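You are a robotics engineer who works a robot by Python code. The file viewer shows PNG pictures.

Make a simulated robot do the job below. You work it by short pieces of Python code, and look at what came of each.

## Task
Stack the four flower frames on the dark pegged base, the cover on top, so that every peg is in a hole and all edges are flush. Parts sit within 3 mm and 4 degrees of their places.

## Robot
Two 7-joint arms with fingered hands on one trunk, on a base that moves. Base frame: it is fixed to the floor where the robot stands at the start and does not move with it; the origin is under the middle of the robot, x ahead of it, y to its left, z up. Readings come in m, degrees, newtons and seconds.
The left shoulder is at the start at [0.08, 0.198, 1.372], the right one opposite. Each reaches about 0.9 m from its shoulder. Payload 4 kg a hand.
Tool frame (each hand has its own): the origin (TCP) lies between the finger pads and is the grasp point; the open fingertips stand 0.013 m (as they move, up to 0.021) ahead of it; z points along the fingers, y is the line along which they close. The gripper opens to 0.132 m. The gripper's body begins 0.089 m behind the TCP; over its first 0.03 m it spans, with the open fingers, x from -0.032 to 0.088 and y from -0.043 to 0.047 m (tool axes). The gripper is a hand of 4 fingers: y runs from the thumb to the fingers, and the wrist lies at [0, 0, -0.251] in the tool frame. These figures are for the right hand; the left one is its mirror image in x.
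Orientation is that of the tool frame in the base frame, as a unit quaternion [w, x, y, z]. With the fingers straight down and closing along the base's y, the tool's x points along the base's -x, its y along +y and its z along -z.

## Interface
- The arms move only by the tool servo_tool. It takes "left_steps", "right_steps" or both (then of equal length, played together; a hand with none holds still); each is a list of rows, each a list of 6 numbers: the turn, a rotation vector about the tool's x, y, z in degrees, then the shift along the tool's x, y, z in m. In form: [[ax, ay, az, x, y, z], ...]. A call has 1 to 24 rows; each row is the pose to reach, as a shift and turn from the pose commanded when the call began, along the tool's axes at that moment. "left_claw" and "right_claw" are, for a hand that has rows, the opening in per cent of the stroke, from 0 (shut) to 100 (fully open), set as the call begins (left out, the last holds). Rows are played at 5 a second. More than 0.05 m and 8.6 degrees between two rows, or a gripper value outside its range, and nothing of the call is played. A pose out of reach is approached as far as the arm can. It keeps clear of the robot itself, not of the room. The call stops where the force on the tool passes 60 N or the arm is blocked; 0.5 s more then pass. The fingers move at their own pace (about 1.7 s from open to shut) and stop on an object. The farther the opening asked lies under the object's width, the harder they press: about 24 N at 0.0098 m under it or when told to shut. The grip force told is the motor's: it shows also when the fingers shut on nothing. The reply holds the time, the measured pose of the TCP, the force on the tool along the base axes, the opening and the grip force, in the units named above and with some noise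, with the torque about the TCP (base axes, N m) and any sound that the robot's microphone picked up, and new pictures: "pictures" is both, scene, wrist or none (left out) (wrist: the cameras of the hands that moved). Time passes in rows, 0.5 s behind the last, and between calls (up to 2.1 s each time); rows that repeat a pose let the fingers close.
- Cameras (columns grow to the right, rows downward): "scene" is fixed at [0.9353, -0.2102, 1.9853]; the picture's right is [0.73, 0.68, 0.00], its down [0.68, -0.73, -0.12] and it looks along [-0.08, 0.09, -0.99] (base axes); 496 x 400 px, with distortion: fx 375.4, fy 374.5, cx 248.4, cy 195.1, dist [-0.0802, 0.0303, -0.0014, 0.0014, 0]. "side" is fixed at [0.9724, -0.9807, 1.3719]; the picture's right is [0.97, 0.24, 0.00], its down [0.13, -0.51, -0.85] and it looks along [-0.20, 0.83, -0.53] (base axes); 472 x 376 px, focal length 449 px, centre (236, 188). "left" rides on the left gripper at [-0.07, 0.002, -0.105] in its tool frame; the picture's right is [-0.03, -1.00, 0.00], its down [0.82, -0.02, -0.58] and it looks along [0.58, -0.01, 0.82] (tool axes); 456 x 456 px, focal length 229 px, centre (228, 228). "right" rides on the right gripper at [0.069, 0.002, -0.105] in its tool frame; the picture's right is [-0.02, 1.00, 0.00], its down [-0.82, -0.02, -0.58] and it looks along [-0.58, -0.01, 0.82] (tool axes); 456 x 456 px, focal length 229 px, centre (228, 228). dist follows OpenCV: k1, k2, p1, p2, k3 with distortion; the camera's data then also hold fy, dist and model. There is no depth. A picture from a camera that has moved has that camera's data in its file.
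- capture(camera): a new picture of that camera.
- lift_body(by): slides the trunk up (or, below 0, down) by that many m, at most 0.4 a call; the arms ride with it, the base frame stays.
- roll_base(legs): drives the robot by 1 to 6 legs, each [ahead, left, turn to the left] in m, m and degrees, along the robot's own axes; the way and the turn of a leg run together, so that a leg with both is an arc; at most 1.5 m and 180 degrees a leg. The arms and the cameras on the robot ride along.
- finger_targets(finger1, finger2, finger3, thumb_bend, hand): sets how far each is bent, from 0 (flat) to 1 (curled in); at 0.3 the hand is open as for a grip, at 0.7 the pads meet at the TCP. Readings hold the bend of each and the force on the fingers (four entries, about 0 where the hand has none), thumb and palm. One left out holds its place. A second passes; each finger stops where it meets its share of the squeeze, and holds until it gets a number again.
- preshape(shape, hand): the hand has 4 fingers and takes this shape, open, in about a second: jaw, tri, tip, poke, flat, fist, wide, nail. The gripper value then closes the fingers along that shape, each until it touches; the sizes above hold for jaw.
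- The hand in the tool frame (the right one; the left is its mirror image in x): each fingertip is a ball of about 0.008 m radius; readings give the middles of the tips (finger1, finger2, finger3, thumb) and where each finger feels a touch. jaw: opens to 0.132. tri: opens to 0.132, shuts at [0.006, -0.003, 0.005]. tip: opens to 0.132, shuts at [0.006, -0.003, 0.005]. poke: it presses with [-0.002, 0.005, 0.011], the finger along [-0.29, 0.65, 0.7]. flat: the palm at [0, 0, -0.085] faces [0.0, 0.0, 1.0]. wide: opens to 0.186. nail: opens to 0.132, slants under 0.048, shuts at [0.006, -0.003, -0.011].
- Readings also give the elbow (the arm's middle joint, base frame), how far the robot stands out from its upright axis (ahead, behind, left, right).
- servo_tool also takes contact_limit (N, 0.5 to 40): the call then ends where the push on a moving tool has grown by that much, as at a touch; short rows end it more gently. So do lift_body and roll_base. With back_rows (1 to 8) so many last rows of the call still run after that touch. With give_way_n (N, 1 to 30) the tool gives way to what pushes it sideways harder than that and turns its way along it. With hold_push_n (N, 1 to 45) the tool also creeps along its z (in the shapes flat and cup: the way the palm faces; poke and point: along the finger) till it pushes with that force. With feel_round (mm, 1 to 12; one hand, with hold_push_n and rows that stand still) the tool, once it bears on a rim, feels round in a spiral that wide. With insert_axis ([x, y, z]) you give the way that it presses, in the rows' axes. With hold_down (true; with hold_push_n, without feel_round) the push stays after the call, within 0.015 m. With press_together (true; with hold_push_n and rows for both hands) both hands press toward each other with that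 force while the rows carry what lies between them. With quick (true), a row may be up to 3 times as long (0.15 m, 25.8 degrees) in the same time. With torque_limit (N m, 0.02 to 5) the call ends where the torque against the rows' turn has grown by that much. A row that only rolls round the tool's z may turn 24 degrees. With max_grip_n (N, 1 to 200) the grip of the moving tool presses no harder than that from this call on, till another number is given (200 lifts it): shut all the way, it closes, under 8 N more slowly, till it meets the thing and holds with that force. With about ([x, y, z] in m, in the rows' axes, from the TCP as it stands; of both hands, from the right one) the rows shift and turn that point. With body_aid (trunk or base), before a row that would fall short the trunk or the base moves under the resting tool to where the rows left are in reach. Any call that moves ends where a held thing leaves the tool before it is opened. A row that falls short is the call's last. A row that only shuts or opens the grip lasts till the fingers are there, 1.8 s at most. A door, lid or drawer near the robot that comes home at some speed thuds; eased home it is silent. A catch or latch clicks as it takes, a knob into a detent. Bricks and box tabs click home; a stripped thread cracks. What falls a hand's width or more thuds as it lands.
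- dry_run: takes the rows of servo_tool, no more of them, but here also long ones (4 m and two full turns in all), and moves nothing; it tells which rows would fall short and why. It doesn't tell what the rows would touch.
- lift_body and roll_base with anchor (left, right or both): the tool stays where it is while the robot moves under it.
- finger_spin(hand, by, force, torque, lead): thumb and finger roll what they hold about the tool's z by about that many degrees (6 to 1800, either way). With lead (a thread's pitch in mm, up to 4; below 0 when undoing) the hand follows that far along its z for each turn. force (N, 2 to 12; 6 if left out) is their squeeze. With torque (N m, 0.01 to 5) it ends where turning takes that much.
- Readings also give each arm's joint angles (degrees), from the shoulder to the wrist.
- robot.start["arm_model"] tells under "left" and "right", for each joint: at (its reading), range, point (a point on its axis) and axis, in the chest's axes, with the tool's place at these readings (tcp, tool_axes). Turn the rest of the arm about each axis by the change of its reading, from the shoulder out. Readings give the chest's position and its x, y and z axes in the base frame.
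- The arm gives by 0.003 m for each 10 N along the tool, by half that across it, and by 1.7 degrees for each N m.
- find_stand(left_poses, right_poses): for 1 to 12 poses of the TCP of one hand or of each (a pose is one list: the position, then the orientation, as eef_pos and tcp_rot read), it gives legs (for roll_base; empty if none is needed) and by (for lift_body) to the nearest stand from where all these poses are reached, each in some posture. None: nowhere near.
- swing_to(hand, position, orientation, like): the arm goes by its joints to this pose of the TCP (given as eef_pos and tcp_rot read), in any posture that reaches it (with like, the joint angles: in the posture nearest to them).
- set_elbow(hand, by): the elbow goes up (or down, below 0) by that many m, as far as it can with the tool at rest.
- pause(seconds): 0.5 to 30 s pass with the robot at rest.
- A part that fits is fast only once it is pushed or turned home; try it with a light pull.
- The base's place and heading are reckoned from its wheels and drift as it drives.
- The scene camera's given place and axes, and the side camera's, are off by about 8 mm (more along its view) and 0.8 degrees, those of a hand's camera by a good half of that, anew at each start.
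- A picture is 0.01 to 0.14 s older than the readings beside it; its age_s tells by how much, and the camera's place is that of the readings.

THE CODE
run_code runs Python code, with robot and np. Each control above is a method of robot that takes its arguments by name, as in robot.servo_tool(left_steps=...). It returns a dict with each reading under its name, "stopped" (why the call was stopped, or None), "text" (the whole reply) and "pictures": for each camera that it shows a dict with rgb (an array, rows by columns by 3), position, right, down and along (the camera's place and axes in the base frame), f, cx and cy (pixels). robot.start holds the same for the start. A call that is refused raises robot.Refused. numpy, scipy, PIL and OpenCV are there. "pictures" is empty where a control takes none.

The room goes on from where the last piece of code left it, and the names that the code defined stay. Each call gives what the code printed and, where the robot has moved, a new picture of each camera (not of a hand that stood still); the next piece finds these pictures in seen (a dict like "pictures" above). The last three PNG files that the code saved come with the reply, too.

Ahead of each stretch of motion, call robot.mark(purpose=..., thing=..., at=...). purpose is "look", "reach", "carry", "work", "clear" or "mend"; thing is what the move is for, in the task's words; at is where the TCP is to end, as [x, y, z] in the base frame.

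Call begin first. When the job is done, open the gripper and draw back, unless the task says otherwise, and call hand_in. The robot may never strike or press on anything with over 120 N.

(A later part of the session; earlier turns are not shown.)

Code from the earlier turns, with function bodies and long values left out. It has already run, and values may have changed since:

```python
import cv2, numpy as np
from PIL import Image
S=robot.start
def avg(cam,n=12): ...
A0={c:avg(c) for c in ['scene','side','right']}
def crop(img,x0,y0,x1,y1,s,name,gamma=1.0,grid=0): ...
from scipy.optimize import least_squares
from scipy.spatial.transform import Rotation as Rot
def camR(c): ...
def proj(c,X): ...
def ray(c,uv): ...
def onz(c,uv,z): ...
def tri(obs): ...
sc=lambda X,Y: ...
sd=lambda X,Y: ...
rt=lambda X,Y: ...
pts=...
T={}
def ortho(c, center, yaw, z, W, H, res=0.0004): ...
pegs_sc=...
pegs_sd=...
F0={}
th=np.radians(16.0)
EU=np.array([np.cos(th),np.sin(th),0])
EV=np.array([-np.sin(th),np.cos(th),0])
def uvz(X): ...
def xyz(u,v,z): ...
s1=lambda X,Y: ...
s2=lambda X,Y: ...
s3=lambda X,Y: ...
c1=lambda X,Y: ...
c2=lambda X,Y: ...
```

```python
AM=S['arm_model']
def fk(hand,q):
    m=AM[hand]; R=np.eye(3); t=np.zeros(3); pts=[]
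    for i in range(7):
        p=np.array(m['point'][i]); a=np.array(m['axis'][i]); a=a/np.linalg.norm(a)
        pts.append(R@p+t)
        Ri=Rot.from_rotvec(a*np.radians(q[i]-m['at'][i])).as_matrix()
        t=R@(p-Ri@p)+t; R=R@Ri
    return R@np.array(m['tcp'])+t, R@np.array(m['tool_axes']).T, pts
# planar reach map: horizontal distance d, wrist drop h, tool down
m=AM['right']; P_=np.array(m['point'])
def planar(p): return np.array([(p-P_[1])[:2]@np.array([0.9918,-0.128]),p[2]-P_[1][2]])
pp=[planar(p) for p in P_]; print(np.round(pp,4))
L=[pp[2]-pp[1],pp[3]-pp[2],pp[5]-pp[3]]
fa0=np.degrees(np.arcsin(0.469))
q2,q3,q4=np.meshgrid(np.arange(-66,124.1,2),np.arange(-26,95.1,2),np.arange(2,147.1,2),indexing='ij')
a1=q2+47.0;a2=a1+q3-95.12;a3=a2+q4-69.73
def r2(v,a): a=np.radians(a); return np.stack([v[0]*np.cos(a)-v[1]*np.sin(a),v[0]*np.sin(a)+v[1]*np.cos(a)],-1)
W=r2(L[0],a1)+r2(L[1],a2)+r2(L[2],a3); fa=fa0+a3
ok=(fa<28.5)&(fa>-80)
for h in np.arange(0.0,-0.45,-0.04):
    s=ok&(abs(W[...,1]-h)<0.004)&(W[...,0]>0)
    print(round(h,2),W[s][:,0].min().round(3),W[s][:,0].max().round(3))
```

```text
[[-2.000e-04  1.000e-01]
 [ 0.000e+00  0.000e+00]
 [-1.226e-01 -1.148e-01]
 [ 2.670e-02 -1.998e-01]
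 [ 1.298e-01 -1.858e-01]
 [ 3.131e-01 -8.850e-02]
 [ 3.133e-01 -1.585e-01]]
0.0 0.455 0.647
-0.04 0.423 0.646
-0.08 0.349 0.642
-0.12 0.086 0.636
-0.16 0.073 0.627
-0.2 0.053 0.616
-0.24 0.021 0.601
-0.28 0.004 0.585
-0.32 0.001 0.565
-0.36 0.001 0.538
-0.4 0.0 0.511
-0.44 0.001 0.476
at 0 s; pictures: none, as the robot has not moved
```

```python
def q2R(q): return Rot.from_quat([q[1],q[2],q[3],q[0]]).as_matrix()
def R2q(R): q=Rot.from_matrix(R).as_quat(); return [q[3],q[0],q[1],q[2]]
def Rdown(psi):
    # psi: heading of tool x in base frame (deg); fingers straight down
    c,s=np.cos(np.radians(psi)),np.sin(np.radians(psi))
    return np.array([[c,s,0],[s,-c,0],[0,0,-1.]])
ST={'r':S}
def pose(hand,r=None):
    r=r or ST['r']; return np.array(r[hand+'_eef_pos']),q2R(r[hand+'_tcp_rot'])
def psi_of(R): return np.degrees(np.arctan2(R[1,0]+R[0,1],R[0,0]-R[1,1]))
def rows_from(p0,R0,poses):
    rows=[]
    for p,R in poses:
        rv=Rot.from_matrix(R0.T@R).as_rotvec(degrees=True)
        rows.append([*map(float,rv),*map(float,R0.T@(np.array(p)-p0))])
    return rows
def check(rows):
    prev=np.zeros(6);ml=0;ma=0
    for r in rows:
        r=np.array(r); ml=max(ml,np.linalg.norm(r[3:]-prev[3:]))
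        ma=max(ma,np.degrees((Rot.from_rotvec(prev[:3],degrees=True).inv()*Rot.from_rotvec(r[:3],degrees=True)).magnitude())); prev=r
    return len(rows),round(ml,4),round(ma,2)
def ease(n,a=0.25):
    t=np.linspace(0,1,2001); v=np.minimum(1,np.minimum(t,1-t)/a); s=np.cumsum(v); s=(s-s[0])/(s[-1]-s[0])
    return np.interp(np.arange(1,n+1)/n,t,s)
def show(r,hand):
    ST['r']=r
    p,R=pose(hand,r)
    print('t',r.get('clock'),'stopped',r['stopped'],'| uvz',uvz(p).round(4),'psi-16',round(psi_of(R)-16,2),'tilt',np.degrees(R[:2,2]).round(2),'F',r[hand+'_contact_force'],'M',r[hand+'_ft_torque'],'w',r[hand+'_grip_width'],'gf',r[hand+'_gripper_force'])
    print('  q',r[hand+'_joint angles'],'chest',r['chest position'],'tips',r[hand+'_fingertips'],'ff',r[hand+'_finger forces'])
    for l in r['text'].split('\n'):
        if not any(l.startswith(x) for x in ['left_','right_','chest','trunk','robot x','stands','clock']): print('  >',l)
p0,R0=pose('left')
tgt=np.array([0.42,0.36,1.02])
poses=[(p0+(tgt-p0)*s,Rdown(180+90*s)) for s in ease(14,0.2)]
rows=rows_from(p0,R0,poses);print(check(rows))
print(robot.dry_run(left_steps=rows)['text'])
rp=[[*xyz(u,v,z),*R2q(Rdown(16+a))] for u,v,z,a in [(0.8495,-0.684,0.843,-90),(0.691,-0.668,0.843,90),(0.971,-0.494,0.843,-90),(0.695,-0.496,0.99,90)]]
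lp=[[*xyz(u,v,z),*R2q(Rdown(16+a))] for u,v,z,a in [(0.878,0.155,0.85,-90),(0.695,-0.496,1.01,-90)]]
print(robot.find_stand(left_poses=lp,right_poses=rp)['text'])
ps=np.array([robot.capture(camera='right')['pictures']['right']['position'] for i in range(5)]);print(ps)
```

```text
(14, np.float64(0.0274), np.float64(8.04))
every row is in reach
left fingertips at the last pose, as now bent (base frame): [[0.346, 0.378, 1.016], [0.346, 0.342, 1.016], [0.494, 0.342, 1.016], [0.494, 0.378, 1.016]]
legs: [[0.525, -0.15, 0.0]]
by: 0.0
[[ 0.3233 -0.2378  1.1357]
 [ 0.3233 -0.2378  1.1357]
 [ 0.3233 -0.2378  1.1357]
 [ 0.3233 -0.2378  1.1357]
 [ 0.3233 -0.2378  1.1357]]
at 0 s; pictures: scene, side
```

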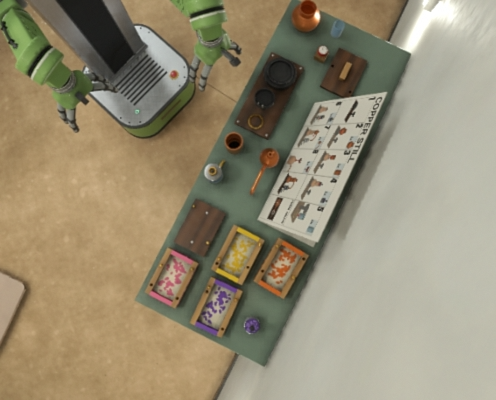

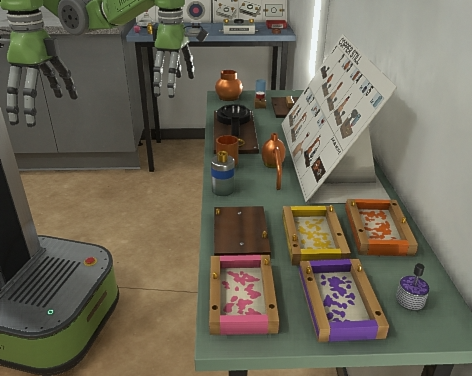

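```python
robot.mark(purpose='reach',thing='cover',at=[0.42,0.36,1.02])
r=robot.servo_tool(left_steps=rows); show(r,'left')
robot.mark(purpose='reach',thing='flower frames',at=[float(x) for x in xyz(0.75,-0.49,1.029)])
r=robot.roll_base(legs=[[0.39,-0.193,16.0]]); show(r,'left'); show(r,'right'); print(r['robot x, y, heading'])
```

```text
t 3.9 stopped None | uvz [0.5042 0.2294 1.0217] psi-16 -106.32 tilt [-0.08 -0.08] F [0.0, 0.5, -0.5] M [0.0, 0.01, 0.03] w 0.1319 gf 0.3
  q [25.5, -24.6, 82.4, 60.5, 104.8, 165.0, -101.0] chest [0.0017, -0.0013, 1.3713] tips [[-0.0173, 0.0738, 0.0056], [0.0174, 0.0746, 0.005], [0.018, -0.0741, 0.0046], [-0.0184, -0.0739, 0.0053]] ff [0.0, 0.1, 0.1, 0.0, 0.0, 0.1]
  > left joints allow a turn about the tool's z of: [80.0, -270.0]
t 7.3 stopped None | uvz [0.7706 0.1116 1.0216] psi-16 -90.47 tilt [-0.32 -0.04] F [0.1, 0.0, -0.1] M [-0.01, 0.0, -0.01] w 0.1319 gf 0.1
  q [25.4, -25.3, 83.4, 59.4, 107.6, 161.7, -97.9] chest [0.4037, -0.1409, 1.3754] tips [[-0.0173, 0.0738, 0.0056], [0.0174, 0.0746, 0.005], [0.018, -0.0741, 0.0046], [-0.0184, -0.0739, 0.0053]] ff [0.1, 0.0, 0.0, 0.0, 0.0, 0.0]
t 7.3 stopped None | uvz [ 0.7382 -0.4862  1.03  ] psi-16 -180.13 tilt [-0.02  0.11] F [0.1, 0.1, 0.0] M [0.02, -0.05, -0.01] w 0.1321 gf 0.0
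  q [7.4, -46.5, 94.1, 70.1, 107.1, 162.5, 9.7] chest [0.4037, -0.1409, 1.3754] tips [[0.0182, 0.0739, 0.005], [-0.0183, 0.0744, 0.0047], [-0.0181, -0.0742, 0.005], [0.0177, -0.0738, 0.0057]] ff [0.1, 0.1, 0.0, 0.1, 0.0, 0.0]
[0.4017, -0.1418, 15.8]
at 7 s; pictures: scene, right, left, side
```

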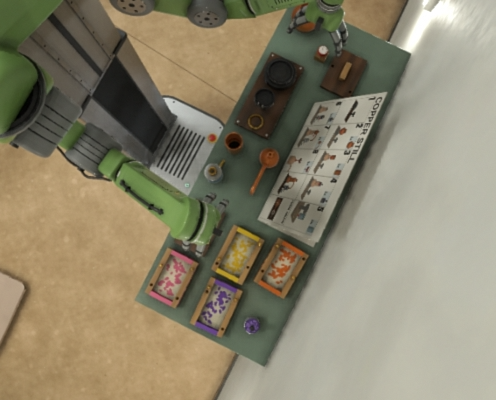

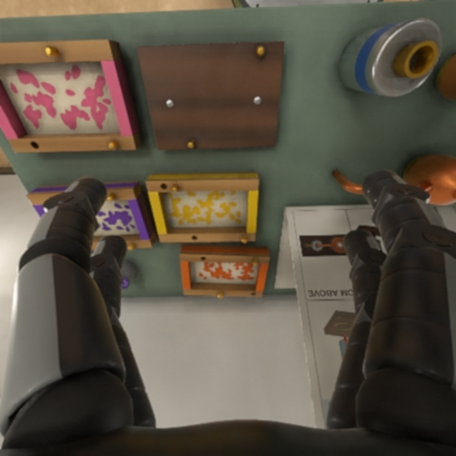

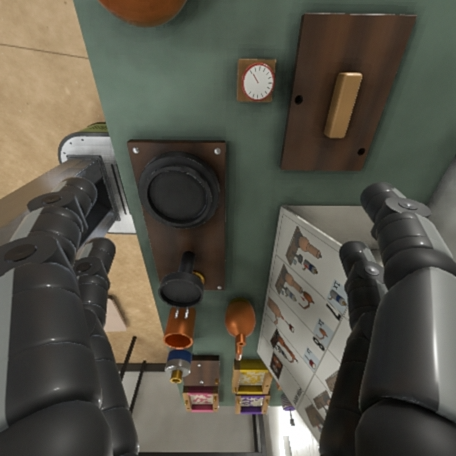

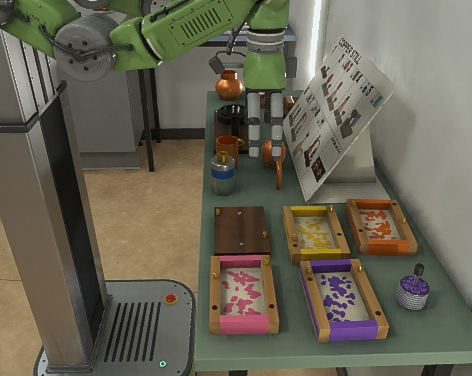

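```python
A1={c:avg(c,10) for c in ['right','left','side','scene']}
for c in ['right','left']: print({a:b for a,b in A1[c].items() if a!='rgb'})
print(r['right_eef_pos'],r['right_tcp_rot'],r['left_eef_pos'],r['left_tcp_rot'])
crop(A1['right']['rgb'],0,25,300,165,4,'a.png',0.75,10)
crop(A1['right']['rgb'],15,160,285,310,4,'b.png',0.75,10)
crop(A1['left']['rgb'],265,0,430,185,6,'c.png',0.65,10)
```

```text
{'position': array([ 0.7777, -0.2824,  1.1353]), 'right': array([-0.2491,  0.9685,  0.0015]), 'down': array([0.7917, 0.2027, 0.5763]), 'along': array([ 0.5578,  0.1447, -0.8172]), 'f': 229.4, 'cx': 228.0, 'cy': 228.0, 'age_s': 0.023}
{'position': array([0.6895, 0.3865, 1.1269]), 'right': array([ 0.956 ,  0.2932, -0.0037]), 'down': array([ 0.2416, -0.7805,  0.5766]), 'along': array([ 0.1661, -0.5521, -0.817 ]), 'f': 229.4, 'cx': 228.0, 'cy': 228.0, 'age_s': 0.023}
[0.8436, -0.2639, 1.03] [0.0, -0.138, 0.99, 0.001] [0.71, 0.3197, 1.0216] [0.002, 0.796, -0.605, -0.002]
at 7 s; pictures: a.png, b.png, c.png
```

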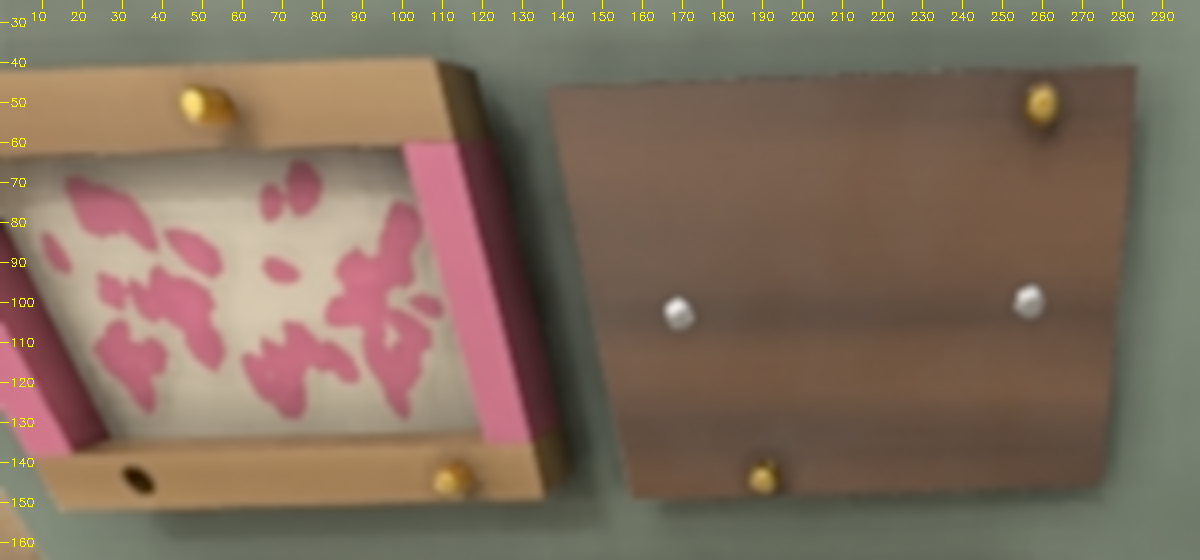

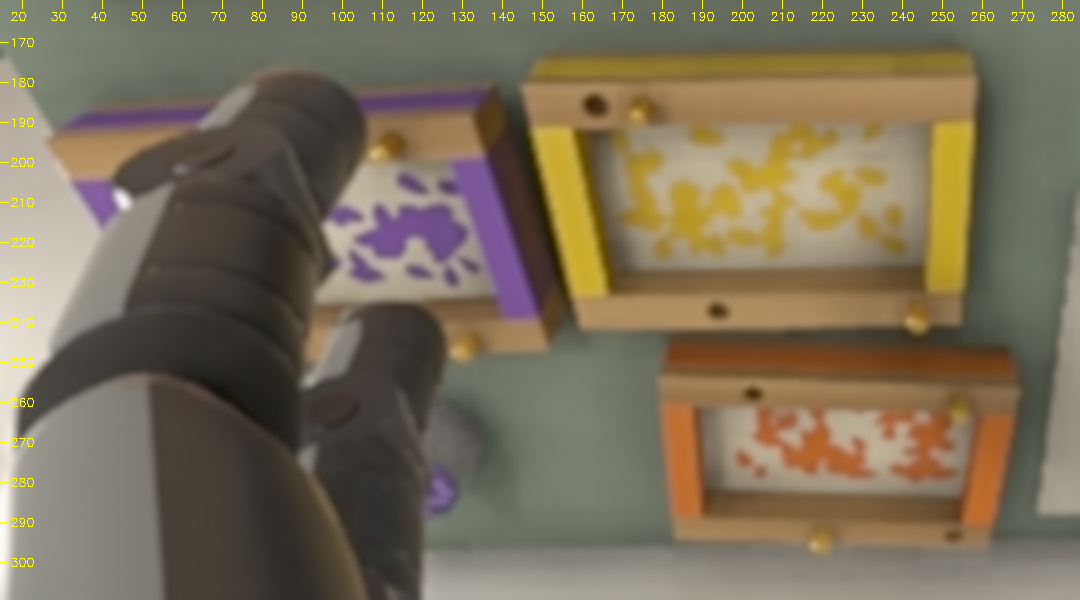

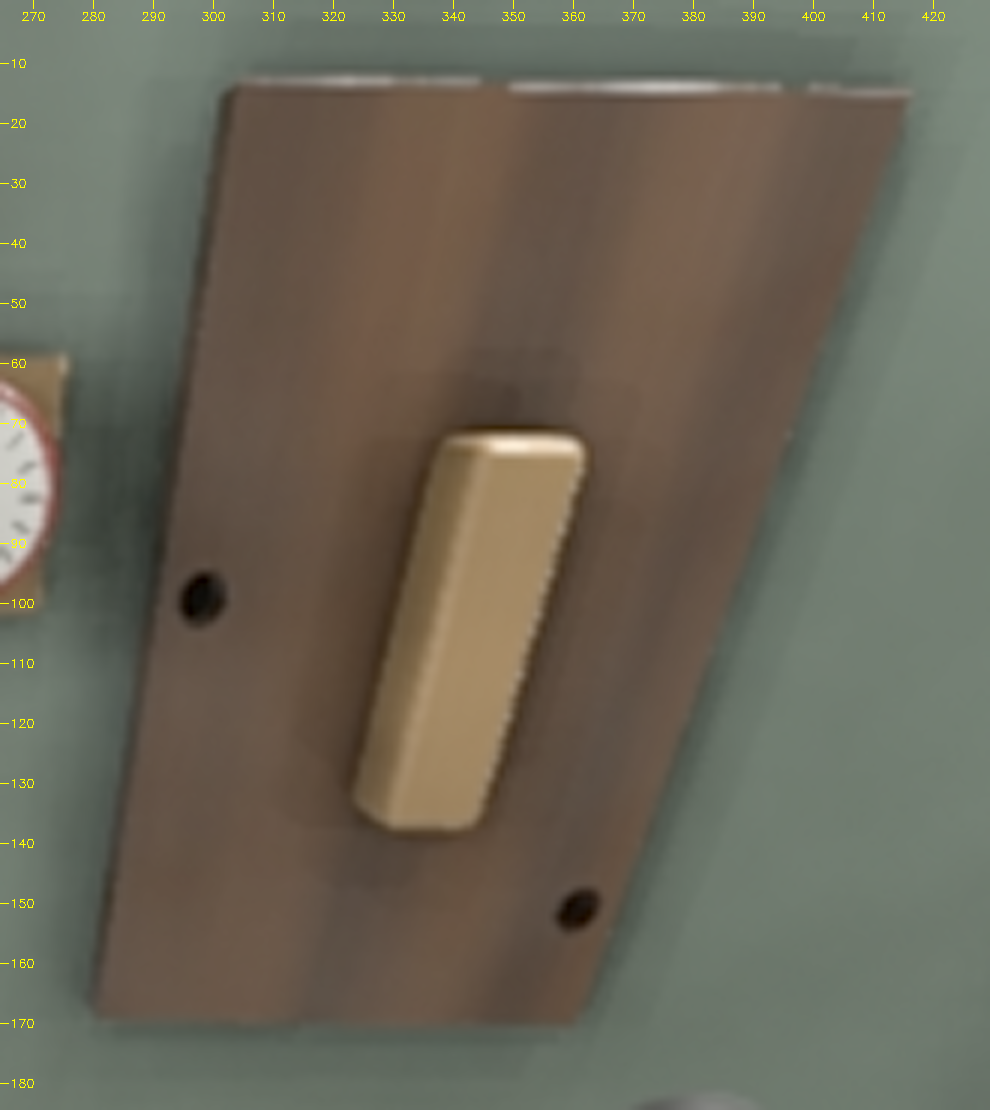

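```python
# ---- joint model fit, in table axes (u,v,z)
Q=np.array([EU,EV,[0,0,1.]])
def camT(c):
    d=dict(c); d['position']=Q@c['position']
    Rm=camR(c)@Q.T; U_,_,Vt=np.linalg.svd(Rm); Rm=U_@Vt
    d['right'],d['down'],d['along']=Rm; return d
PAR={};PRI={}
def addp(k,val,sig): PAR[k]=np.array(val,float).ravel(); PRI[k]=(PAR[k].copy(),np.ones(len(PAR[k]))*np.array(sig))
d2r=np.pi/180
for k in ['right','left']: addp('c_'+k,np.zeros(6),[.003]*3+[.35*d2r]*3)
for k in ['scene','side']: addp('c_'+k,np.zeros(6),[.009,.009,.014]+[.7*d2r]*3)
addp('odo',np.zeros(3),[.01,.01,.5*d2r])
addp('dim',[.104,.150],[.002,.002]); addp('rail',[.016,.012],[.003,.003]); addp('hx',[.044],[.002])
addp('zt',[.82],[.02]); addp('hf',[.03],[.005]); addp('hb',[.018],[.005]); addp('hc',[.016],[.005]);addp('hh',[.022],[.01])
addp('holes_v',[.0295,-.051],.003);addp('holes_p',[-.046,-.046],.003);addp('holes_y',[-.052,-.019],.003);addp('holes_o',[-.036,.0585],.003);addp('holes_c',[.005,-.051],.003)
addp('screw',[.05,.001],[.003,.002])
for k in 'bpyov': addp('o_'+k,[*uvz(F0[k][0])[:2],F0[k][1]-th],[.05,.05,.2])
addp('o_c',[.878,.155,0],[.05,.05,.2])
VIEWS={};OBS=[]
def addview(name,c,cam,pre=False):
    VIEWS[name]=dict(c=camT(c),cam=cam,pre=pre)
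    if cam in('right','left'): addp('v_'+name,np.zeros(6),[.0005]*3+[.1*d2r]*3)
def corr(c,x):
    Rm=camR(c); d=dict(c); d['position']=c['position']+Rm.T@x[:3]
    d['right'],d['down'],d['along']=Rot.from_rotvec(x[3:]).as_matrix().T@Rm; return d
def getcam(name,Pm=None):
    Pm=Pm or PAR; V=VIEWS[name]; x=Pm['c_'+V['cam']].copy()
    if 'v_'+name in Pm: x=x+Pm['v_'+name]
    c=corr(V['c'],x)
    if V['pre']:
        o=Pm['odo']; Rz=Rot.from_rotvec([0,0,o[2]]).as_matrix(); c0=np.array([.35,-.25,0])
        c['position']=Rz@(c['position']-c0)+c0+[o[0],o[1],0]
        for a in('right','down','along'): c[a]=Rz@c[a]
    return c
def topz(k,Pm):
    return Pm['zt'][0]+{'b':Pm['hb'][0],'c':Pm['hc'][0]}.get(k,Pm['hf'][0])
def objT(inst,Pm=None):
    Pm=Pm or PAR
    o=Pm['o_'+inst]
    if len(o)==6: return Rot.from_rotvec([0,0,o[2]]).as_matrix()@Rot.from_rotvec([o[4],o[5],0]).as_matrix(),np.array([o[0],o[1],o[3]])
    return Rot.from_rotvec([0,0,o[2]]).as_matrix(),np.array([o[0],o[1],topz(inst[0],Pm)])
def lpt(k,f,Pm):
    W,L=Pm['dim']/2; rw,ew=Pm['rail']; hx=Pm['hx'][0]
    sg={'1':(-1,1),'2':(1,1),'3':(1,-1),'4':(-1,-1)}
    H={'b':Pm['hb'][0],'c':Pm['hc'][0]}.get(k,Pm['hf'][0])
    if f[0]=='c': s=sg[f[1]]; return np.array([s[0]*W,s[1]*L,0])
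    if f[0]=='d': s=sg[f[1]]; return np.array([s[0]*W,s[1]*L,-H])
    if f[0]=='i': s=sg[f[1]]; return np.array([s[0]*(W-rw),s[1]*(L-ew),0])
    if f[0]=='e': s=sg[f[1]]; return np.array([s[0]*(W-rw),s[1]*L,0])
    if f[0]=='g': s=sg[f[1]]; return np.array([s[0]*(W-rw),s[1]*L,-H])
    if f[0]=='h': i=int(f[1])-1; return np.array([(-hx,hx)[i],Pm['holes_'+k][i],0])
    if f[0]=='s': return np.array([0,Pm['screw'][0]*(1 if f[1]=='1' else -1),Pm['screw'][1]])
def wpt(inst,f,Pm=None):
    Pm=Pm or PAR
    Ro,to=objT(inst,Pm); return Ro@lpt(inst[0],f,Pm)+to
EDG=[]
def resid(Pm):
    out=[];cams={};Ts={}
    def gc(v):
        if v not in cams: cams[v]=getcam(v,Pm)
        return cams[v]
    def gw(inst,f):
        if inst not in Ts: Ts[inst]=objT(inst,Pm)
        return Ts[inst][0]@lpt(inst[0],f,Pm)+Ts[inst][1]
    for v,inst,f,uv,s in OBS: out.append((proj(gc(v),gw(inst,f))[0]-uv)/s)
    for v,inst,f1,f2,ts,uv,nrm,s in EDG:
        a,b=gw(inst,f1),gw(inst,f2); out.append(((proj(gc(v),a+ts[:,None]*(b-a))-uv)*nrm).sum(1)/s)
    return np.concatenate(out)
def solve(keys=None,nfev=15):
    keys=keys or list(PAR)
    sig=np.concatenate([PRI[k][1] for k in keys]); mu=np.concatenate([PRI[k][0] for k in keys])
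    def unpack(z):
        x=mu+z*sig;Pm=dict(PAR);i=0
        for k in keys: n=len(PAR[k]);Pm[k]=x[i:i+n];i+=n
        return Pm
    def fun(z):
        e=resid(unpack(z)); e=np.sign(e)*np.sqrt(4*np.log1p(e*e/4))
        return np.concatenate([e,z])
    z0=(np.concatenate([PAR[k] for k in keys])-mu)/sig
    s=least_squares(fun,z0,max_nfev=nfev,diff_step=None)
    PAR.update(unpack(s.x)); C=np.linalg.inv(s.jac.T@s.jac); sd_=np.sqrt(np.diag(C))*sig;i=0
    for k in keys: n=len(PAR[k]);SD[k]=sd_[i:i+n];i+=n
    e=resid(PAR); print('rms',np.sqrt(np.mean(e**2)).round(2),'n',len(e))
SD={}
def rep(keys=None):
    for k in keys or [k for k in PAR if not k.startswith('v_')]:
        sc_=np.ones(len(PAR[k]))*1000
        if k[:2] in('c_','v_'): sc_[3:]=1/d2r
        if k[:2]=='o_' or k=='odo': sc_[2]=1/d2r; sc_[4:]=1/d2r
        print(k,(PAR[k]*sc_).round(2),'+-',(SD.get(k,0)*sc_).round(2))
addview('scene0',A0['scene'],'scene');addview('side0',A0['side'],'side');addview('r0',A0['right'],'right',True)
addview('r1',A1['right'],'right');addview('l1',A1['left'],'left')
for k,(a,b,c) in pts.items():
    i,f=k.split('_')
    s=0.3 if f[0] in 'hs' else 0.8
    OBS.append(('scene0',i,f,sc(*a),s));OBS.append(('side0',i,f,sd(*b),s))
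    if c: OBS.append(('r0',i,f,rt(*c),s*1.3))
def clicks(view,x0,y0,s_,d):
    for k,(X,Y) in d.items():
        i,f=k.split('_'); OBS.append((view,i,f,np.array([x0+X/s_-.5,y0+Y/s_-.5]),0.3 if f[0] in 'hs' else 0.6))
clicks('r1',0,25,4,{'b_c1':(1136,66),'b_c2':(1103,485),'b_c3':(633,498),'b_c4':(550,88),'b_s1':(1029,301),'b_s2':(679,313),'p_c1':(436,58),'p_c2':(545,498),'p_c3':(60,512),'p_h2':(138,480),'p_i1':(402,143),'p_e1':(457,141),'p_i2':(484,443),'p_e2':(531,442),'p_i3':(73,454)})
clicks('r1',15,160,4,{'y_c1':(978,75),'y_c2':(962,324),'y_c3':(580,330),'y_c4':(523,86),'y_h1':(595,105),'y_h2':(718,311),'o_c1':(1021,381),'o_c2':(992,546),'o_c3':(675,542),'o_c4':(660,375),'o_h1':(753,394),'o_h2':(953,536),'v_c1':(474,109),'v_c2':(549,350),'v_c4':(46,140),'v_i1':(452,160),'v_i2':(503,319)})
clicks('l1',265,0,6,{'c_c1':(234,80),'c_c2':(913,92),'c_c3':(577,1025),'c_c4':(98,1020),'c_h1':(203,599),'c_h2':(578,909)})
clicks('scene0',300,20,9,{'c_c1':(355,250),'c_c2':(606,368),'c_c4':(183,590),'c_h1':(292,412),'c_h2':(450,648)})
clicks('side0',200,60,8,{'c_c1':(570,297),'c_c4':(610,441),'c_h1':(603,357),'c_d4':(610,461)})
clicks('side0',200,190,5,{'p_d4':(48,722),'p_d3':(391,716),'p_g4':(102,722),'p_g3':(340,717),'v_g4':(645,757),'v_g3':(882,745),'o_g4':(838,324),'o_g3':(1037,326)})
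clicks('r0',110,280,5,{'b_d1':(637,114),'b_d4':(324,176)})
import time;t0=time.time();solve();print(time.time()-t0);rep()
```

```text
rms 0.62 n 252
8.479858875274658
c_right [ 0.23  0.96 -1.49 -0.18  0.09  0.02] +- [2.5  2.35 2.24 0.14 0.19 0.2 ]
c_left [-0.62 -1.51  1.28 -0.02 -0.2  -0.02] +- [2.52 2.67 2.4  0.3  0.29 0.31]
c_scene [ 0.56  7.25 -0.84 -0.26  0.36  0.33] +- [6.69 6.17 4.84 0.3  0.32 0.21]
c_side [ 1.7  -1.12  0.74 -0.27  0.13 -0.3 ] +- [4.18 3.35 5.43 0.12 0.19 0.16]
odo [-0.45 -2.57 -0.16] +- [3.24 2.74 0.27]
dim [103.74 149.98] +- [0.61 0.84]
rail [16.06 13.53] +- [0.27 0.41]
hx [43.88] +- [0.26]
zt [825.] +- [2.91]
hf [26.95] +- [0.59]
hb [13.07] +- [0.88]
hc [11.79] +- [1.67]
hh [22.] +- [10.]
holes_v [ 29.53 -50.34] +- [0.7  0.69]
holes_p [-46.23 -46.27] +- [0.68 0.49]
holes_y [-52.22 -20.02] +- [0.62 0.58]
holes_o [-36.33  57.07] +- [0.64 0.75]
holes_c [  5.18 -50.01] +- [0.44 0.57]
screw [49.92  1.95] +- [0.35 0.74]
o_b [ 7.0250e+02 -5.0262e+02  1.4000e-01] +- [2.37 2.6  0.25]
o_p [ 6.9749e+02 -6.7427e+02 -2.2000e-01] +- [2.64 3.12 0.24]
o_y [ 8.4369e+02 -5.2317e+02 -6.3000e-01] +- [2.48 2.7  0.32]
o_o [ 977.73 -500.53   -3.83] +- [2.76 2.77 0.32]
o_v [ 855.83 -690.48    2.01] +- [2.77 3.23 0.3 ]
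o_c [8.8842e+02 1.4838e+02 3.3000e-01] +- [2.8  3.05 0.33]
at 7 s; pictures: none, as the robot has not moved
```

```python
from scipy.ndimage import map_coordinates, gaussian_filter
FM={}
FM['right']=np.zeros((456,456),np.uint8)
cv2.fillPoly(FM['right'],[np.array([[0,290],[22,245],[38,195],[80,172],[112,182],[112,228],[132,238],[130,320],[165,415],[322,415],[345,300],[338,230],[362,222],[357,180],[385,163],[435,185],[456,230],[456,456],[0,456]])],1)
FM['left']=FM['right'].copy()
def edgeset(k):
    E=[('c1','c2'),('c2','c3'),('c3','c4'),('c4','c1')]
    if k not in 'bc': E+=[('i1','i2'),('i2','i3'),('i3','i4'),('i4','i1'),('e1','i1'),('e2','i2'),('e3','i3'),('e4','i4')]
    return E
def medges(view,inst,E=None,mask=None,rng=2.0,sig=0.5,thr=6):
    c=getcam(view); img=np.asarray(c['rgb'],np.float32)
    EDG[:]=[e for e in EDG if not(e[0]==view and e[1]==inst)]
    for f1,f2 in E or edgeset(inst[0]):
        a,b=wpt(inst,f1),wpt(inst,f2); pa,pb=proj(c,[a,b]); Lp=np.linalg.norm(pb-pa)
        if Lp<5 or min((a-c['position'])@c['along'],(b-c['position'])@c['along'])<0.02: continue
        n=int(np.clip(Lp/5,2,20)); mg=min(0.3,3/Lp+0.02); ts=np.linspace(mg,1-mg,n)
        P2=proj(c,a+ts[:,None]*(b-a)); d=(pb-pa)/Lp; nr=np.array([-d[1],d[0]])
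        s=np.arange(-rng-1.5,rng+1.51,0.25); keep=[];uv=[]
        for t,p in zip(ts,P2):
            if not(4<p[0]<img.shape[1]-5 and 4<p[1]<img.shape[0]-5): continue
            if mask is not None and mask[int(p[1]),int(p[0])]: continue
            G=p[None,None]+s[:,None,None]*nr+np.array([-1.5,-.5,.5,1.5])[None,:,None]*d
            prof=np.stack([map_coordinates(img[...,ch],[G[...,1],G[...,0]],order=1) for ch in range(3)],-1).mean(1)
            g=np.linalg.norm(prof[4:]-prof[:-4],axis=1); ss=s[2:-2]
            i=4+np.argmax(g[4:-4])
            if g[i]<thr or i in(4,len(g)-5): continue
            w=np.clip(g[i-4:i+5]-0.6*g[i],0,None); keep.append(t); uv.append(p+nr*(w@ss[i-4:i+5])/w.sum())
        if keep: EDG.append((view,inst,f1,f2,np.array(keep),np.array(uv),nr,sig*max(1,np.sqrt(len(keep)/4))))
def mhole(view,inst,mask=None,sig=0.2):
    c=getcam(view); img=np.asarray(c['rgb'],np.float32).sum(2)
    for f in('h1','h2'):
        Ro,to=objT(inst); X=wpt(inst,f); p=proj(c,X)[0]
        if not(8<p[0]<img.shape[1]-9 and 8<p[1]<img.shape[0]-9) or (mask is not None and mask[int(p[1]),int(p[0])]): continue
        g=np.arange(-.007,.00701,.00025);GX,GY=np.meshgrid(g,g); cen=np.zeros(2)
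        for it in range(3):
            Pw=X+(GX.ravel()+cen[0])[:,None]*Ro[:,0]+(GY.ravel()+cen[1])[:,None]*Ro[:,1]; q=proj(c,Pw)
            I=map_coordinates(img,[q[:,1],q[:,0]],order=1); rr=np.hypot(GX,GY).ravel()
            bg=np.median(I[(rr>.0058)&(rr<.007)]); lo=np.percentile(I[rr<.004],30)
            w=np.clip(((bg-I)/(bg-lo+1e-6)-.3)/.4,0,1)*(rr<.0065)
            if w.sum()<5: break
            cen=cen+np.array([w@GX.ravel(),w@GY.ravel()])/w.sum()
        dia=2*np.sqrt(w.sum()*.00025**2/np.pi)
        if lo>0.6*bg or not .005<dia<.013: continue
        OBS[:]=[o for o in OBS if o[:3]!=(view,inst,f)]
        OBS.append((view,inst,f,proj(c,X+cen[0]*Ro[:,0]+cen[1]*Ro[:,1])[0],sig))
        HD[(view,inst,f)]=round(dia*1000,1)
HD={}
def overlay(view,insts,name,box=None,s=2.4,gamma=0.75,cam=None):
    c=cam or getcam(view); H,W=c['rgb'].shape[:2]; x0,y0,x1,y1=box or (0,0,W,H)
    im=crop(c['rgb'],x0,y0,x1,y1,s,name,gamma,20)
    tp=lambda p:tuple(int(round(x*16)) for x in((p[0]-x0+.5)*s-.5,(p[1]-y0+.5)*s-.5))
    for inst in insts:
        for f1,f2 in edgeset(inst[0]):
            a,b=wpt(inst,f1),wpt(inst,f2)
            if min((a-c['position'])@c['along'],(b-c['position'])@c['along'])<0.02: continue
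            pa,pb=proj(c,[a,b]); cv2.line(im,tp(pa),tp(pb),(0,255,255),1,cv2.LINE_AA,4)
        if inst[0]!='b':
            for f in('h1','h2'): cv2.circle(im,tp(proj(c,wpt(inst,f))[0]),32,(0,255,0),-1,cv2.LINE_AA,4)
    for e in EDG:
        if e[0]==view:
            for p in e[5]: cv2.circle(im,tp(p),24,(255,0,0),-1,cv2.LINE_AA,4)
    Image.fromarray(im).save(name)
for k in 'bpyov':
    medges('r1',k,mask=FM['right']); medges('scene0',k,rng=1.25,sig=.4); medges('side0',k,rng=1.25)
    if k!='b':
        mhole('r1',k,FM['right']);mhole('side0',k)
medges('l1','c',mask=FM['left']);mhole('l1','c')
solve();rep();print(HD)
overlay('r1','bpyov','a.png',(0,25,300,310),3.6)
overlay('side0','bpyov','b.png',(200,190,430,350),5)
c=getcam('scene0');cs=getcam('side0')
print('spin top',tri([(c,sc(672,815)),(cs,sd(1072,475))]))
print(onz(c,sc(625,800),.86),onz(c,sc(720,830),.86),onz(cs,sd(985,520),.84))
```

```text
rms 0.52 n 1337
c_right [ 0.53  0.1  -1.08 -0.24  0.01 -0.07] +- [2.47 2.3  2.2  0.11 0.16 0.19]
c_left [-0.2  -0.95  0.51 -0.07 -0.31 -0.13] +- [2.49 2.64 2.34 0.28 0.27 0.29]
c_scene [-0.82  8.8  -0.05 -0.19  0.42  0.32] +- [5.73 5.4  4.66 0.25 0.27 0.2 ]
c_side [ 2.67 -0.28  1.05 -0.2   0.07 -0.31] +- [4.02 2.98 5.2  0.08 0.18 0.12]
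odo [ 0.72 -3.06 -0.18] +- [3.14 2.66 0.26]
dim [104.02 150.12] +- [0.55 0.78]
rail [16.27 13.37] +- [0.13 0.15]
hx [43.83] +- [0.24]
zt [825.65] +- [2.85]
hf [26.25] +- [0.5]
hb [13.28] +- [0.6]
hc [11.87] +- [1.46]
hh [22.] +- [10.]
holes_v [ 29.79 -50.32] +- [0.48 0.47]
holes_p [-45.94 -46.03] +- [0.48 0.35]
holes_y [-52.   -19.85] +- [0.39 0.33]
holes_o [-35.85  57.78] +- [0.39 0.56]
holes_c [  5.34 -50.03] +- [0.3  0.41]
screw [49.78  1.45] +- [0.34 0.53]
o_b [ 7.0242e+02 -5.0292e+02  1.5000e-01] +- [2.32 2.54 0.23]
o_p [ 6.9763e+02 -6.7461e+02 -1.3000e-01] +- [2.59 3.04 0.21]
o_y [ 8.4364e+02 -5.2359e+02 -5.8000e-01] +- [2.42 2.62 0.23]
o_o [ 977.34 -501.31   -3.95] +- [2.67 2.67 0.25]
o_v [ 855.76 -690.73    2.07] +- [2.71 3.13 0.23]
o_c [8.8806e+02 1.4795e+02 3.4000e-01] +- [2.72 2.97 0.32]
{('r1', 'p', 'h2'): np.float32(8.1), ('side0', 'p', 'h1'): np.float32(9.0), ('side0', 'p', 'h2'): np.float32(8.8), ('r1', 'y', 'h1'): np.float32(8.2), ('r1', 'y', 'h2'): np.float32(8.0), ('side0', 'y', 'h1'): np.float32(8.6), ('side0', 'y', 'h2'): np.float32(8.6), ('r1', 'o', 'h1'): np.float32(8.0), ('side0', 'o', 'h1'): np.float32(8.5), ('side0', 'o', 'h2'): np.float32(8.6), ('side0', 'v', 'h1'): np.float32(8.6), ('side0', 'v', 'h2'): np.float32(8.8), ('l1', 'c', 'h1'): np.float32(8.4), ('l1', 'c', 'h2'): np.float32(8.5)}
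spin top (array([ 0.97402429, -0.69014251,  0.86043775]), [array([-0., -0.]), array([0.1, 0. ])])
[ 0.95048705 -0.69410437  0.86      ] [ 0.99844366 -0.68631137  0.86      ] [ 0.9499854  -0.68889709  0.84      ]
at 7 s; pictures: a.png, b.png
```

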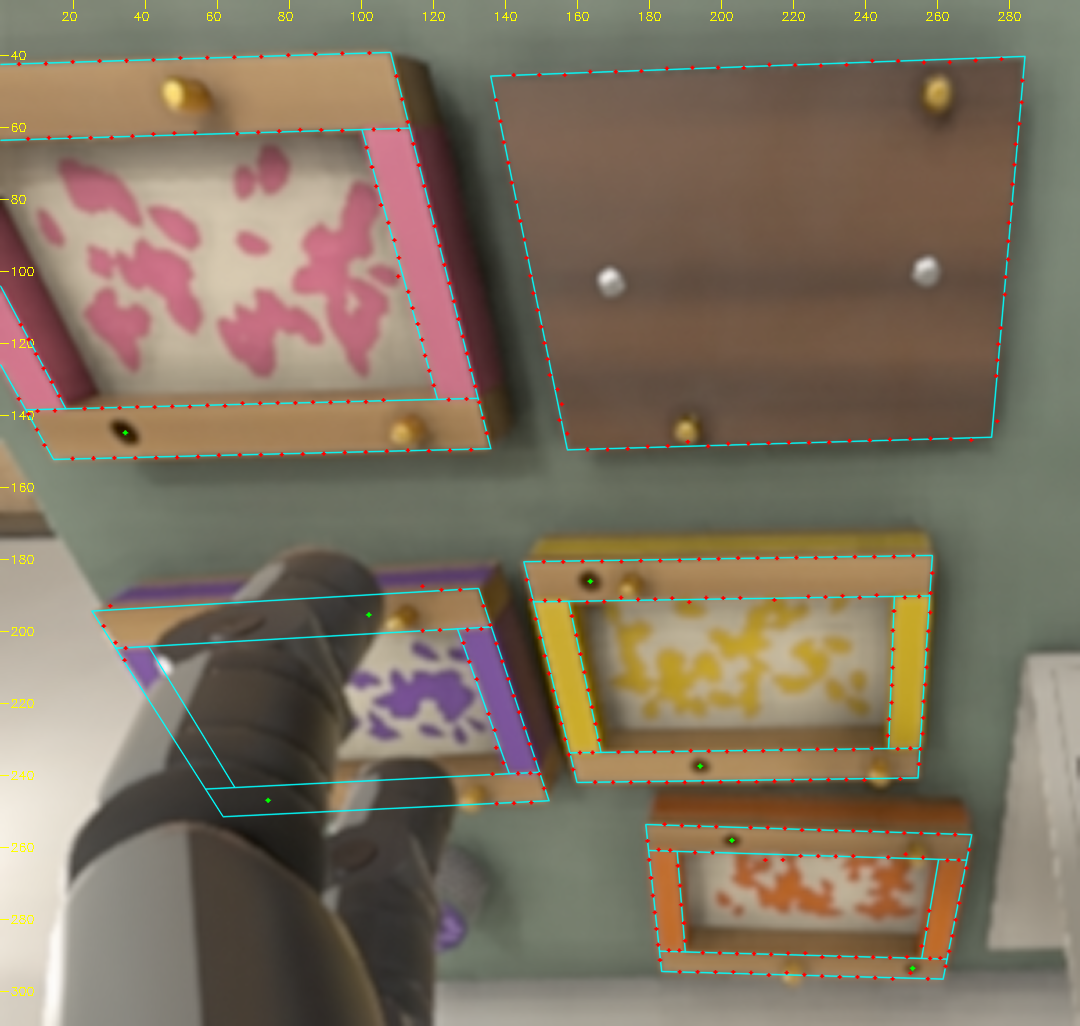

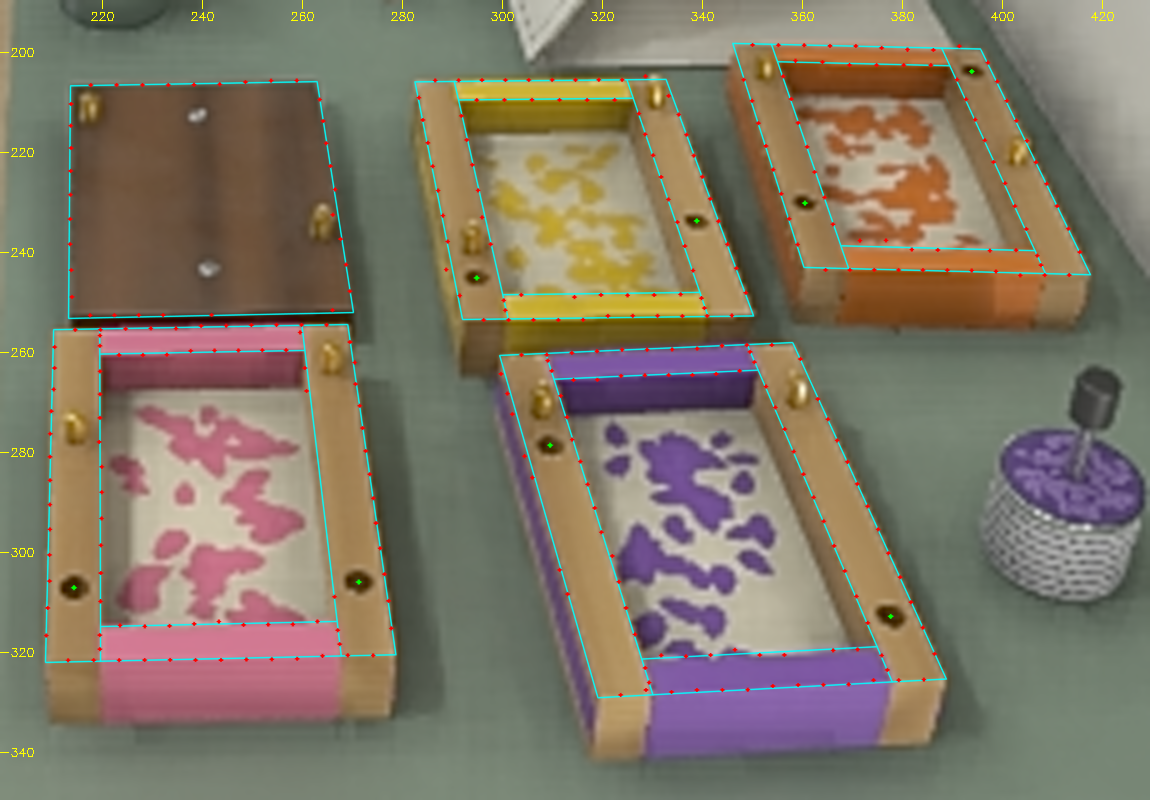

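```python
def bez(ctrl,n=400):
    t=np.linspace(0,1,n)[:,None]; Pp=[np.array(c,float)[None] for c in ctrl]
    while len(Pp)>1: Pp=[a*(1-t)+b*t for a,b in zip(Pp[:-1],Pp[1:])]
    return Pp[0]
def path(hand,ctrl,a1,n=None,a0=None,turn=(0,1),vmax=0.034,acc=0.22):
    # ctrl: control points in table axes (after the present place); a1: heading of tool x against u (deg, unwrapped from a0)
    p0,R0=pose(hand); am=psi_of(R0)-16
    a0=am if a0 is None else am+360*round((a0-am)/360)
    B=bez([uvz(p0)]+list(ctrl)); sl=np.r_[0,np.cumsum(np.linalg.norm(np.diff(B,axis=0),axis=1))]
    Lt=sl[-1]; da=a1-a0
    n=n or int(np.ceil(max(Lt/vmax,abs(da)/8.2/(turn[1]-turn[0]),2)/(1-acc)))
    E0=Rot.from_matrix(Rdown(16+a0).T@R0).as_rotvec()
    poses=[]
    for s in ease(n,acc):
        p=np.array([np.interp(s*Lt,sl,B[:,i]) for i in range(3)]); w=np.clip((s-turn[0])/(turn[1]-turn[0]),0,1)
        poses.append((xyz(*p),Rdown(16+a0+da*w)@Rot.from_rotvec(E0*(1-s)).as_matrix()))
    return rows_from(p0,R0,poses)
def go(hand,rows,claw=None,**kw):
    a={hand+'_steps':rows}
    if claw is not None: a[hand+'_claw']=claw
    r=robot.servo_tool(**a,**kw); show(r,hand); return r
def mk(purpose,thing,p): robot.mark(purpose=purpose,thing=thing,at=[round(float(x),4) for x in xyz(*p)])
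o=PAR['o_v']; hov=[o[0],o[1],0.895]
rows=path('right',[[o[0]-.01,o[1]+.015,1.02],[o[0],o[1],0.97],hov],-90+o[2]/d2r,a0=-180,turn=(0,.85));print(check(rows))
d=robot.dry_run(right_steps=rows);print(d['text'])
if 'every row is in reach' in d['text']:
    mk('reach','purple flower frame',[o[0],o[1],0.846])
    r=go('right',rows,claw=90)
    A2={c:avg(c,8) for c in ['right','side']}
    addview('r2',A2['right'],'right'); addview('side2',A2['side'],'side')
    overlay('r2','bpyov','a.png')
```

```text
(17, np.float64(0.0234), np.float64(8.18))
right hand would fall short: row 2, 3, 4, 5, 6, 7, 8, 9, 10, 11, 12, 13, 14, 15, 16, 17 (row 2: the arm would meet the robot's body; short by 0.012 m and 4.0 degrees; another posture of the arm reaches the last pose; with body_aid the robot looks for a place from which the rows are in reach)
right fingertips at the last pose, as now bent (base frame): [[0.947, -0.469, 0.891], [0.935, -0.435, 0.891], [1.076, -0.389, 0.891], [1.087, -0.423, 0.891]]
at 7 s; pictures: scene, side
```

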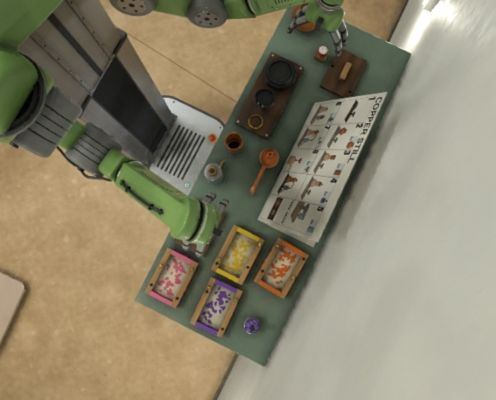

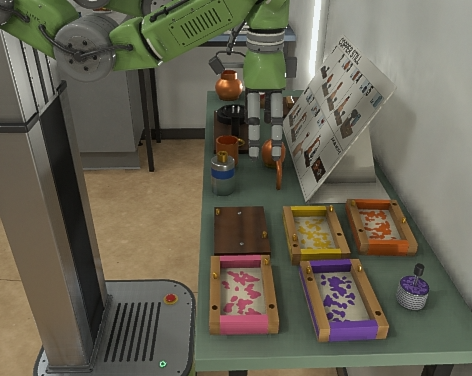

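```python
def dry(hand,rows):
    t=robot.dry_run(**{hand+'_steps':rows})['text'].split('\n')[0]; return t
for ctrl in ([[0.85,-0.50,1.0],[o[0],o[1],0.99],hov],[[0.82,-0.53,1.0],[o[0],o[1],0.97],hov],[[0.80,-0.56,0.97],[o[0],o[1],0.95],hov]):
    rows=path('right',ctrl,-90+o[2]/d2r,a0=-180,turn=(0,.85));print(check(rows),dry('right',rows))
def seq(hand,L):
    p0,R0=pose(hand); return rows_from(p0,R0,[(xyz(u,v,z),Rdown(16+a)) for u,v,z,a in L])
L=[(0.83,-0.52,0.99,-150),(0.856,-0.69,0.9,-88),(0.856,-0.69,0.846,-88),(0.856,-0.69,0.90,-88),(0.78,-0.58,0.92,-180),(0.702,-0.503,0.89,-270),(0.702,-0.503,0.86,-270),(0.702,-0.503,0.91,-270),(0.698,-0.675,0.91,-270),(0.698,-0.675,0.846,-270),(0.698,-0.675,0.92,-270),(0.702,-0.503,0.92,-270),(0.702,-0.503,0.885,-270),(0.702,-0.503,0.94,-270),(0.844,-0.524,0.94,-270),(0.844,-0.524,0.846,-270),(0.844,-0.524,0.95,-270),(0.78,-0.52,0.95,-180),(0.702,-0.503,0.95,-90),(0.702,-0.503,0.91,-90),(0.702,-0.503,0.97,-90),(0.977,-0.501,0.93,-94),(0.977,-0.501,0.846,-94)]
print(dry('right',seq('right',L)))
L=[(0.83,-0.52,0.99,-150),(0.977,-0.501,0.846,-94),(0.977,-0.501,0.92,-94),(0.82,-0.55,0.97,-180),(0.702,-0.503,0.97,-270),(0.702,-0.503,0.937,-270),(0.702,-0.503,1.0,-270),(0.76,-0.6,1.0,-270),(0.8,-0.72,1.0,-270)]
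print(dry('right',seq('right',L)))
L=[(0.888,0.148,0.9,-90),(0.888,0.148,0.85,-90),(0.888,0.148,0.93,-90),(0.78,0.08,1.0,-90),(0.76,-0.1,1.0,-90),(0.73,-0.3,1.0,-90),(0.702,-0.503,1.0,-90),(0.702,-0.503,0.965,-90),(0.702,-0.503,1.02,-90)]
print(dry('left',seq('left',L)))
```

```text
(17, np.float64(0.0231), np.float64(8.18)) every row is in reach
(17, np.float64(0.0219), np.float64(8.18)) right hand would fall short: row 2, 3, 4, 5, 6, 7, 8, 9, 10, 11, 12, 13, 14, 15, 16, 17 (row 2: the arm would meet the robot's body; short by 0.009 m and 3.0 degrees; another posture of the arm reaches the last pose; with body_aid the robot looks for a place from which the rows are in reach)
(17, np.float64(0.0211), np.float64(8.18)) right hand would fall short: row 2, 3, 4, 5, 6, 7, 8, 9, 10, 11, 12, 13, 14, 15, 16, 17 (row 2: the arm would meet the robot's body; short by 0.011 m and 4.0 degrees; another posture of the arm reaches the last pose; with body_aid the robot looks for a place from which the rows are in reach)
right hand would fall short: row 21 (row 21: the arm would meet the robot's body; short by 0.01 m and 0.0 degrees; another posture of the arm reaches the last pose; with body_aid the robot looks for a place from which the rows are in reach)
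right hand would fall short: row 7, 8 (row 7: the arm would meet the robot's body; short by 0.03 m and 0.0 degrees; another posture of the arm reaches the last pose; with body_aid the robot looks for a place from which the rows are in reach)
left hand would fall short: row 7, 8, 9 (row 7: the arm would meet the other arm; short by 0.111 m and 0.0 degrees; no clear posture reaches the last pose from here; it does with the base 0.071 m ahead and 0.071 to the left and the trunk moved by -0.15; it does with the tool turned by [-29.0, -8.0, 0.0] degrees about the base axes; with body_aid the robot looks for a place from which the rows are in reach)
at 7 s; pictures: scene, side
```

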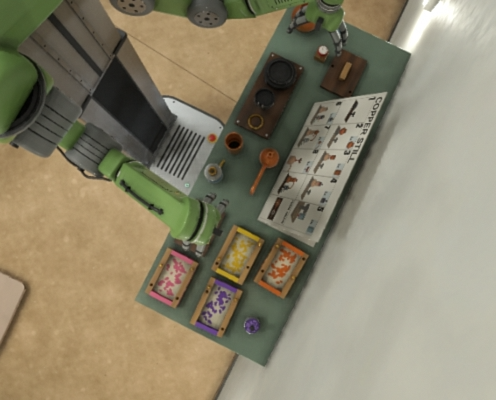

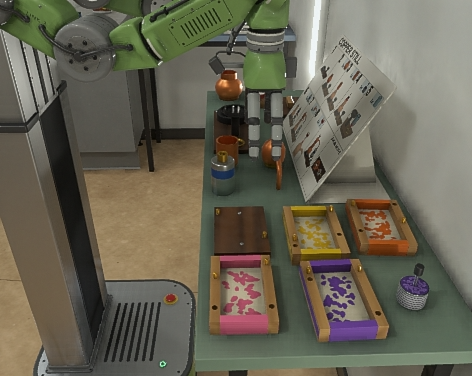

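```python
rows=path('right',[[0.85,-0.50,1.0],[o[0],o[1],0.99],hov],-90+o[2]/d2r,a0=-180,turn=(0,.85))
mk('reach','purple flower frame',[o[0],o[1],0.846])
r=go('right',rows,claw=90)
A2={c:avg(c,8) for c in ['right','side']}
addview('r2',A2['right'],'right'); addview('side2',A2['side'],'side')
overlay('r2','bpyov','a.png')
overlay('side2','bpyov','b.png',(200,100,450,360),4)
```

```text
t 11.6 stopped None | uvz [ 0.8536 -0.6903  0.8951] psi-16 -88.18 tilt [-0.04 -0.25] F [0.0, 0.0, 0.4] M [0.0, -0.03, 0.03] w 0.1166 gf 0.1
  q [29.5, 6.2, 57.9, 29.4, 141.9, 114.4, -69.4] chest [0.4038, -0.1413, 1.3753] tips [[0.0185, 0.0672, 0.0046], [-0.0183, 0.0663, 0.0048], [-0.0181, -0.067, 0.0045], [0.0176, -0.0685, 0.0054]] ff [0.1, 0.0, 0.1, 0.0, 0.0, 0.1]
  > right joints allow a turn about the tool's z of: [250.0, -110.0]
at 12 s; pictures: scene, right, side, a.png, b.png
```

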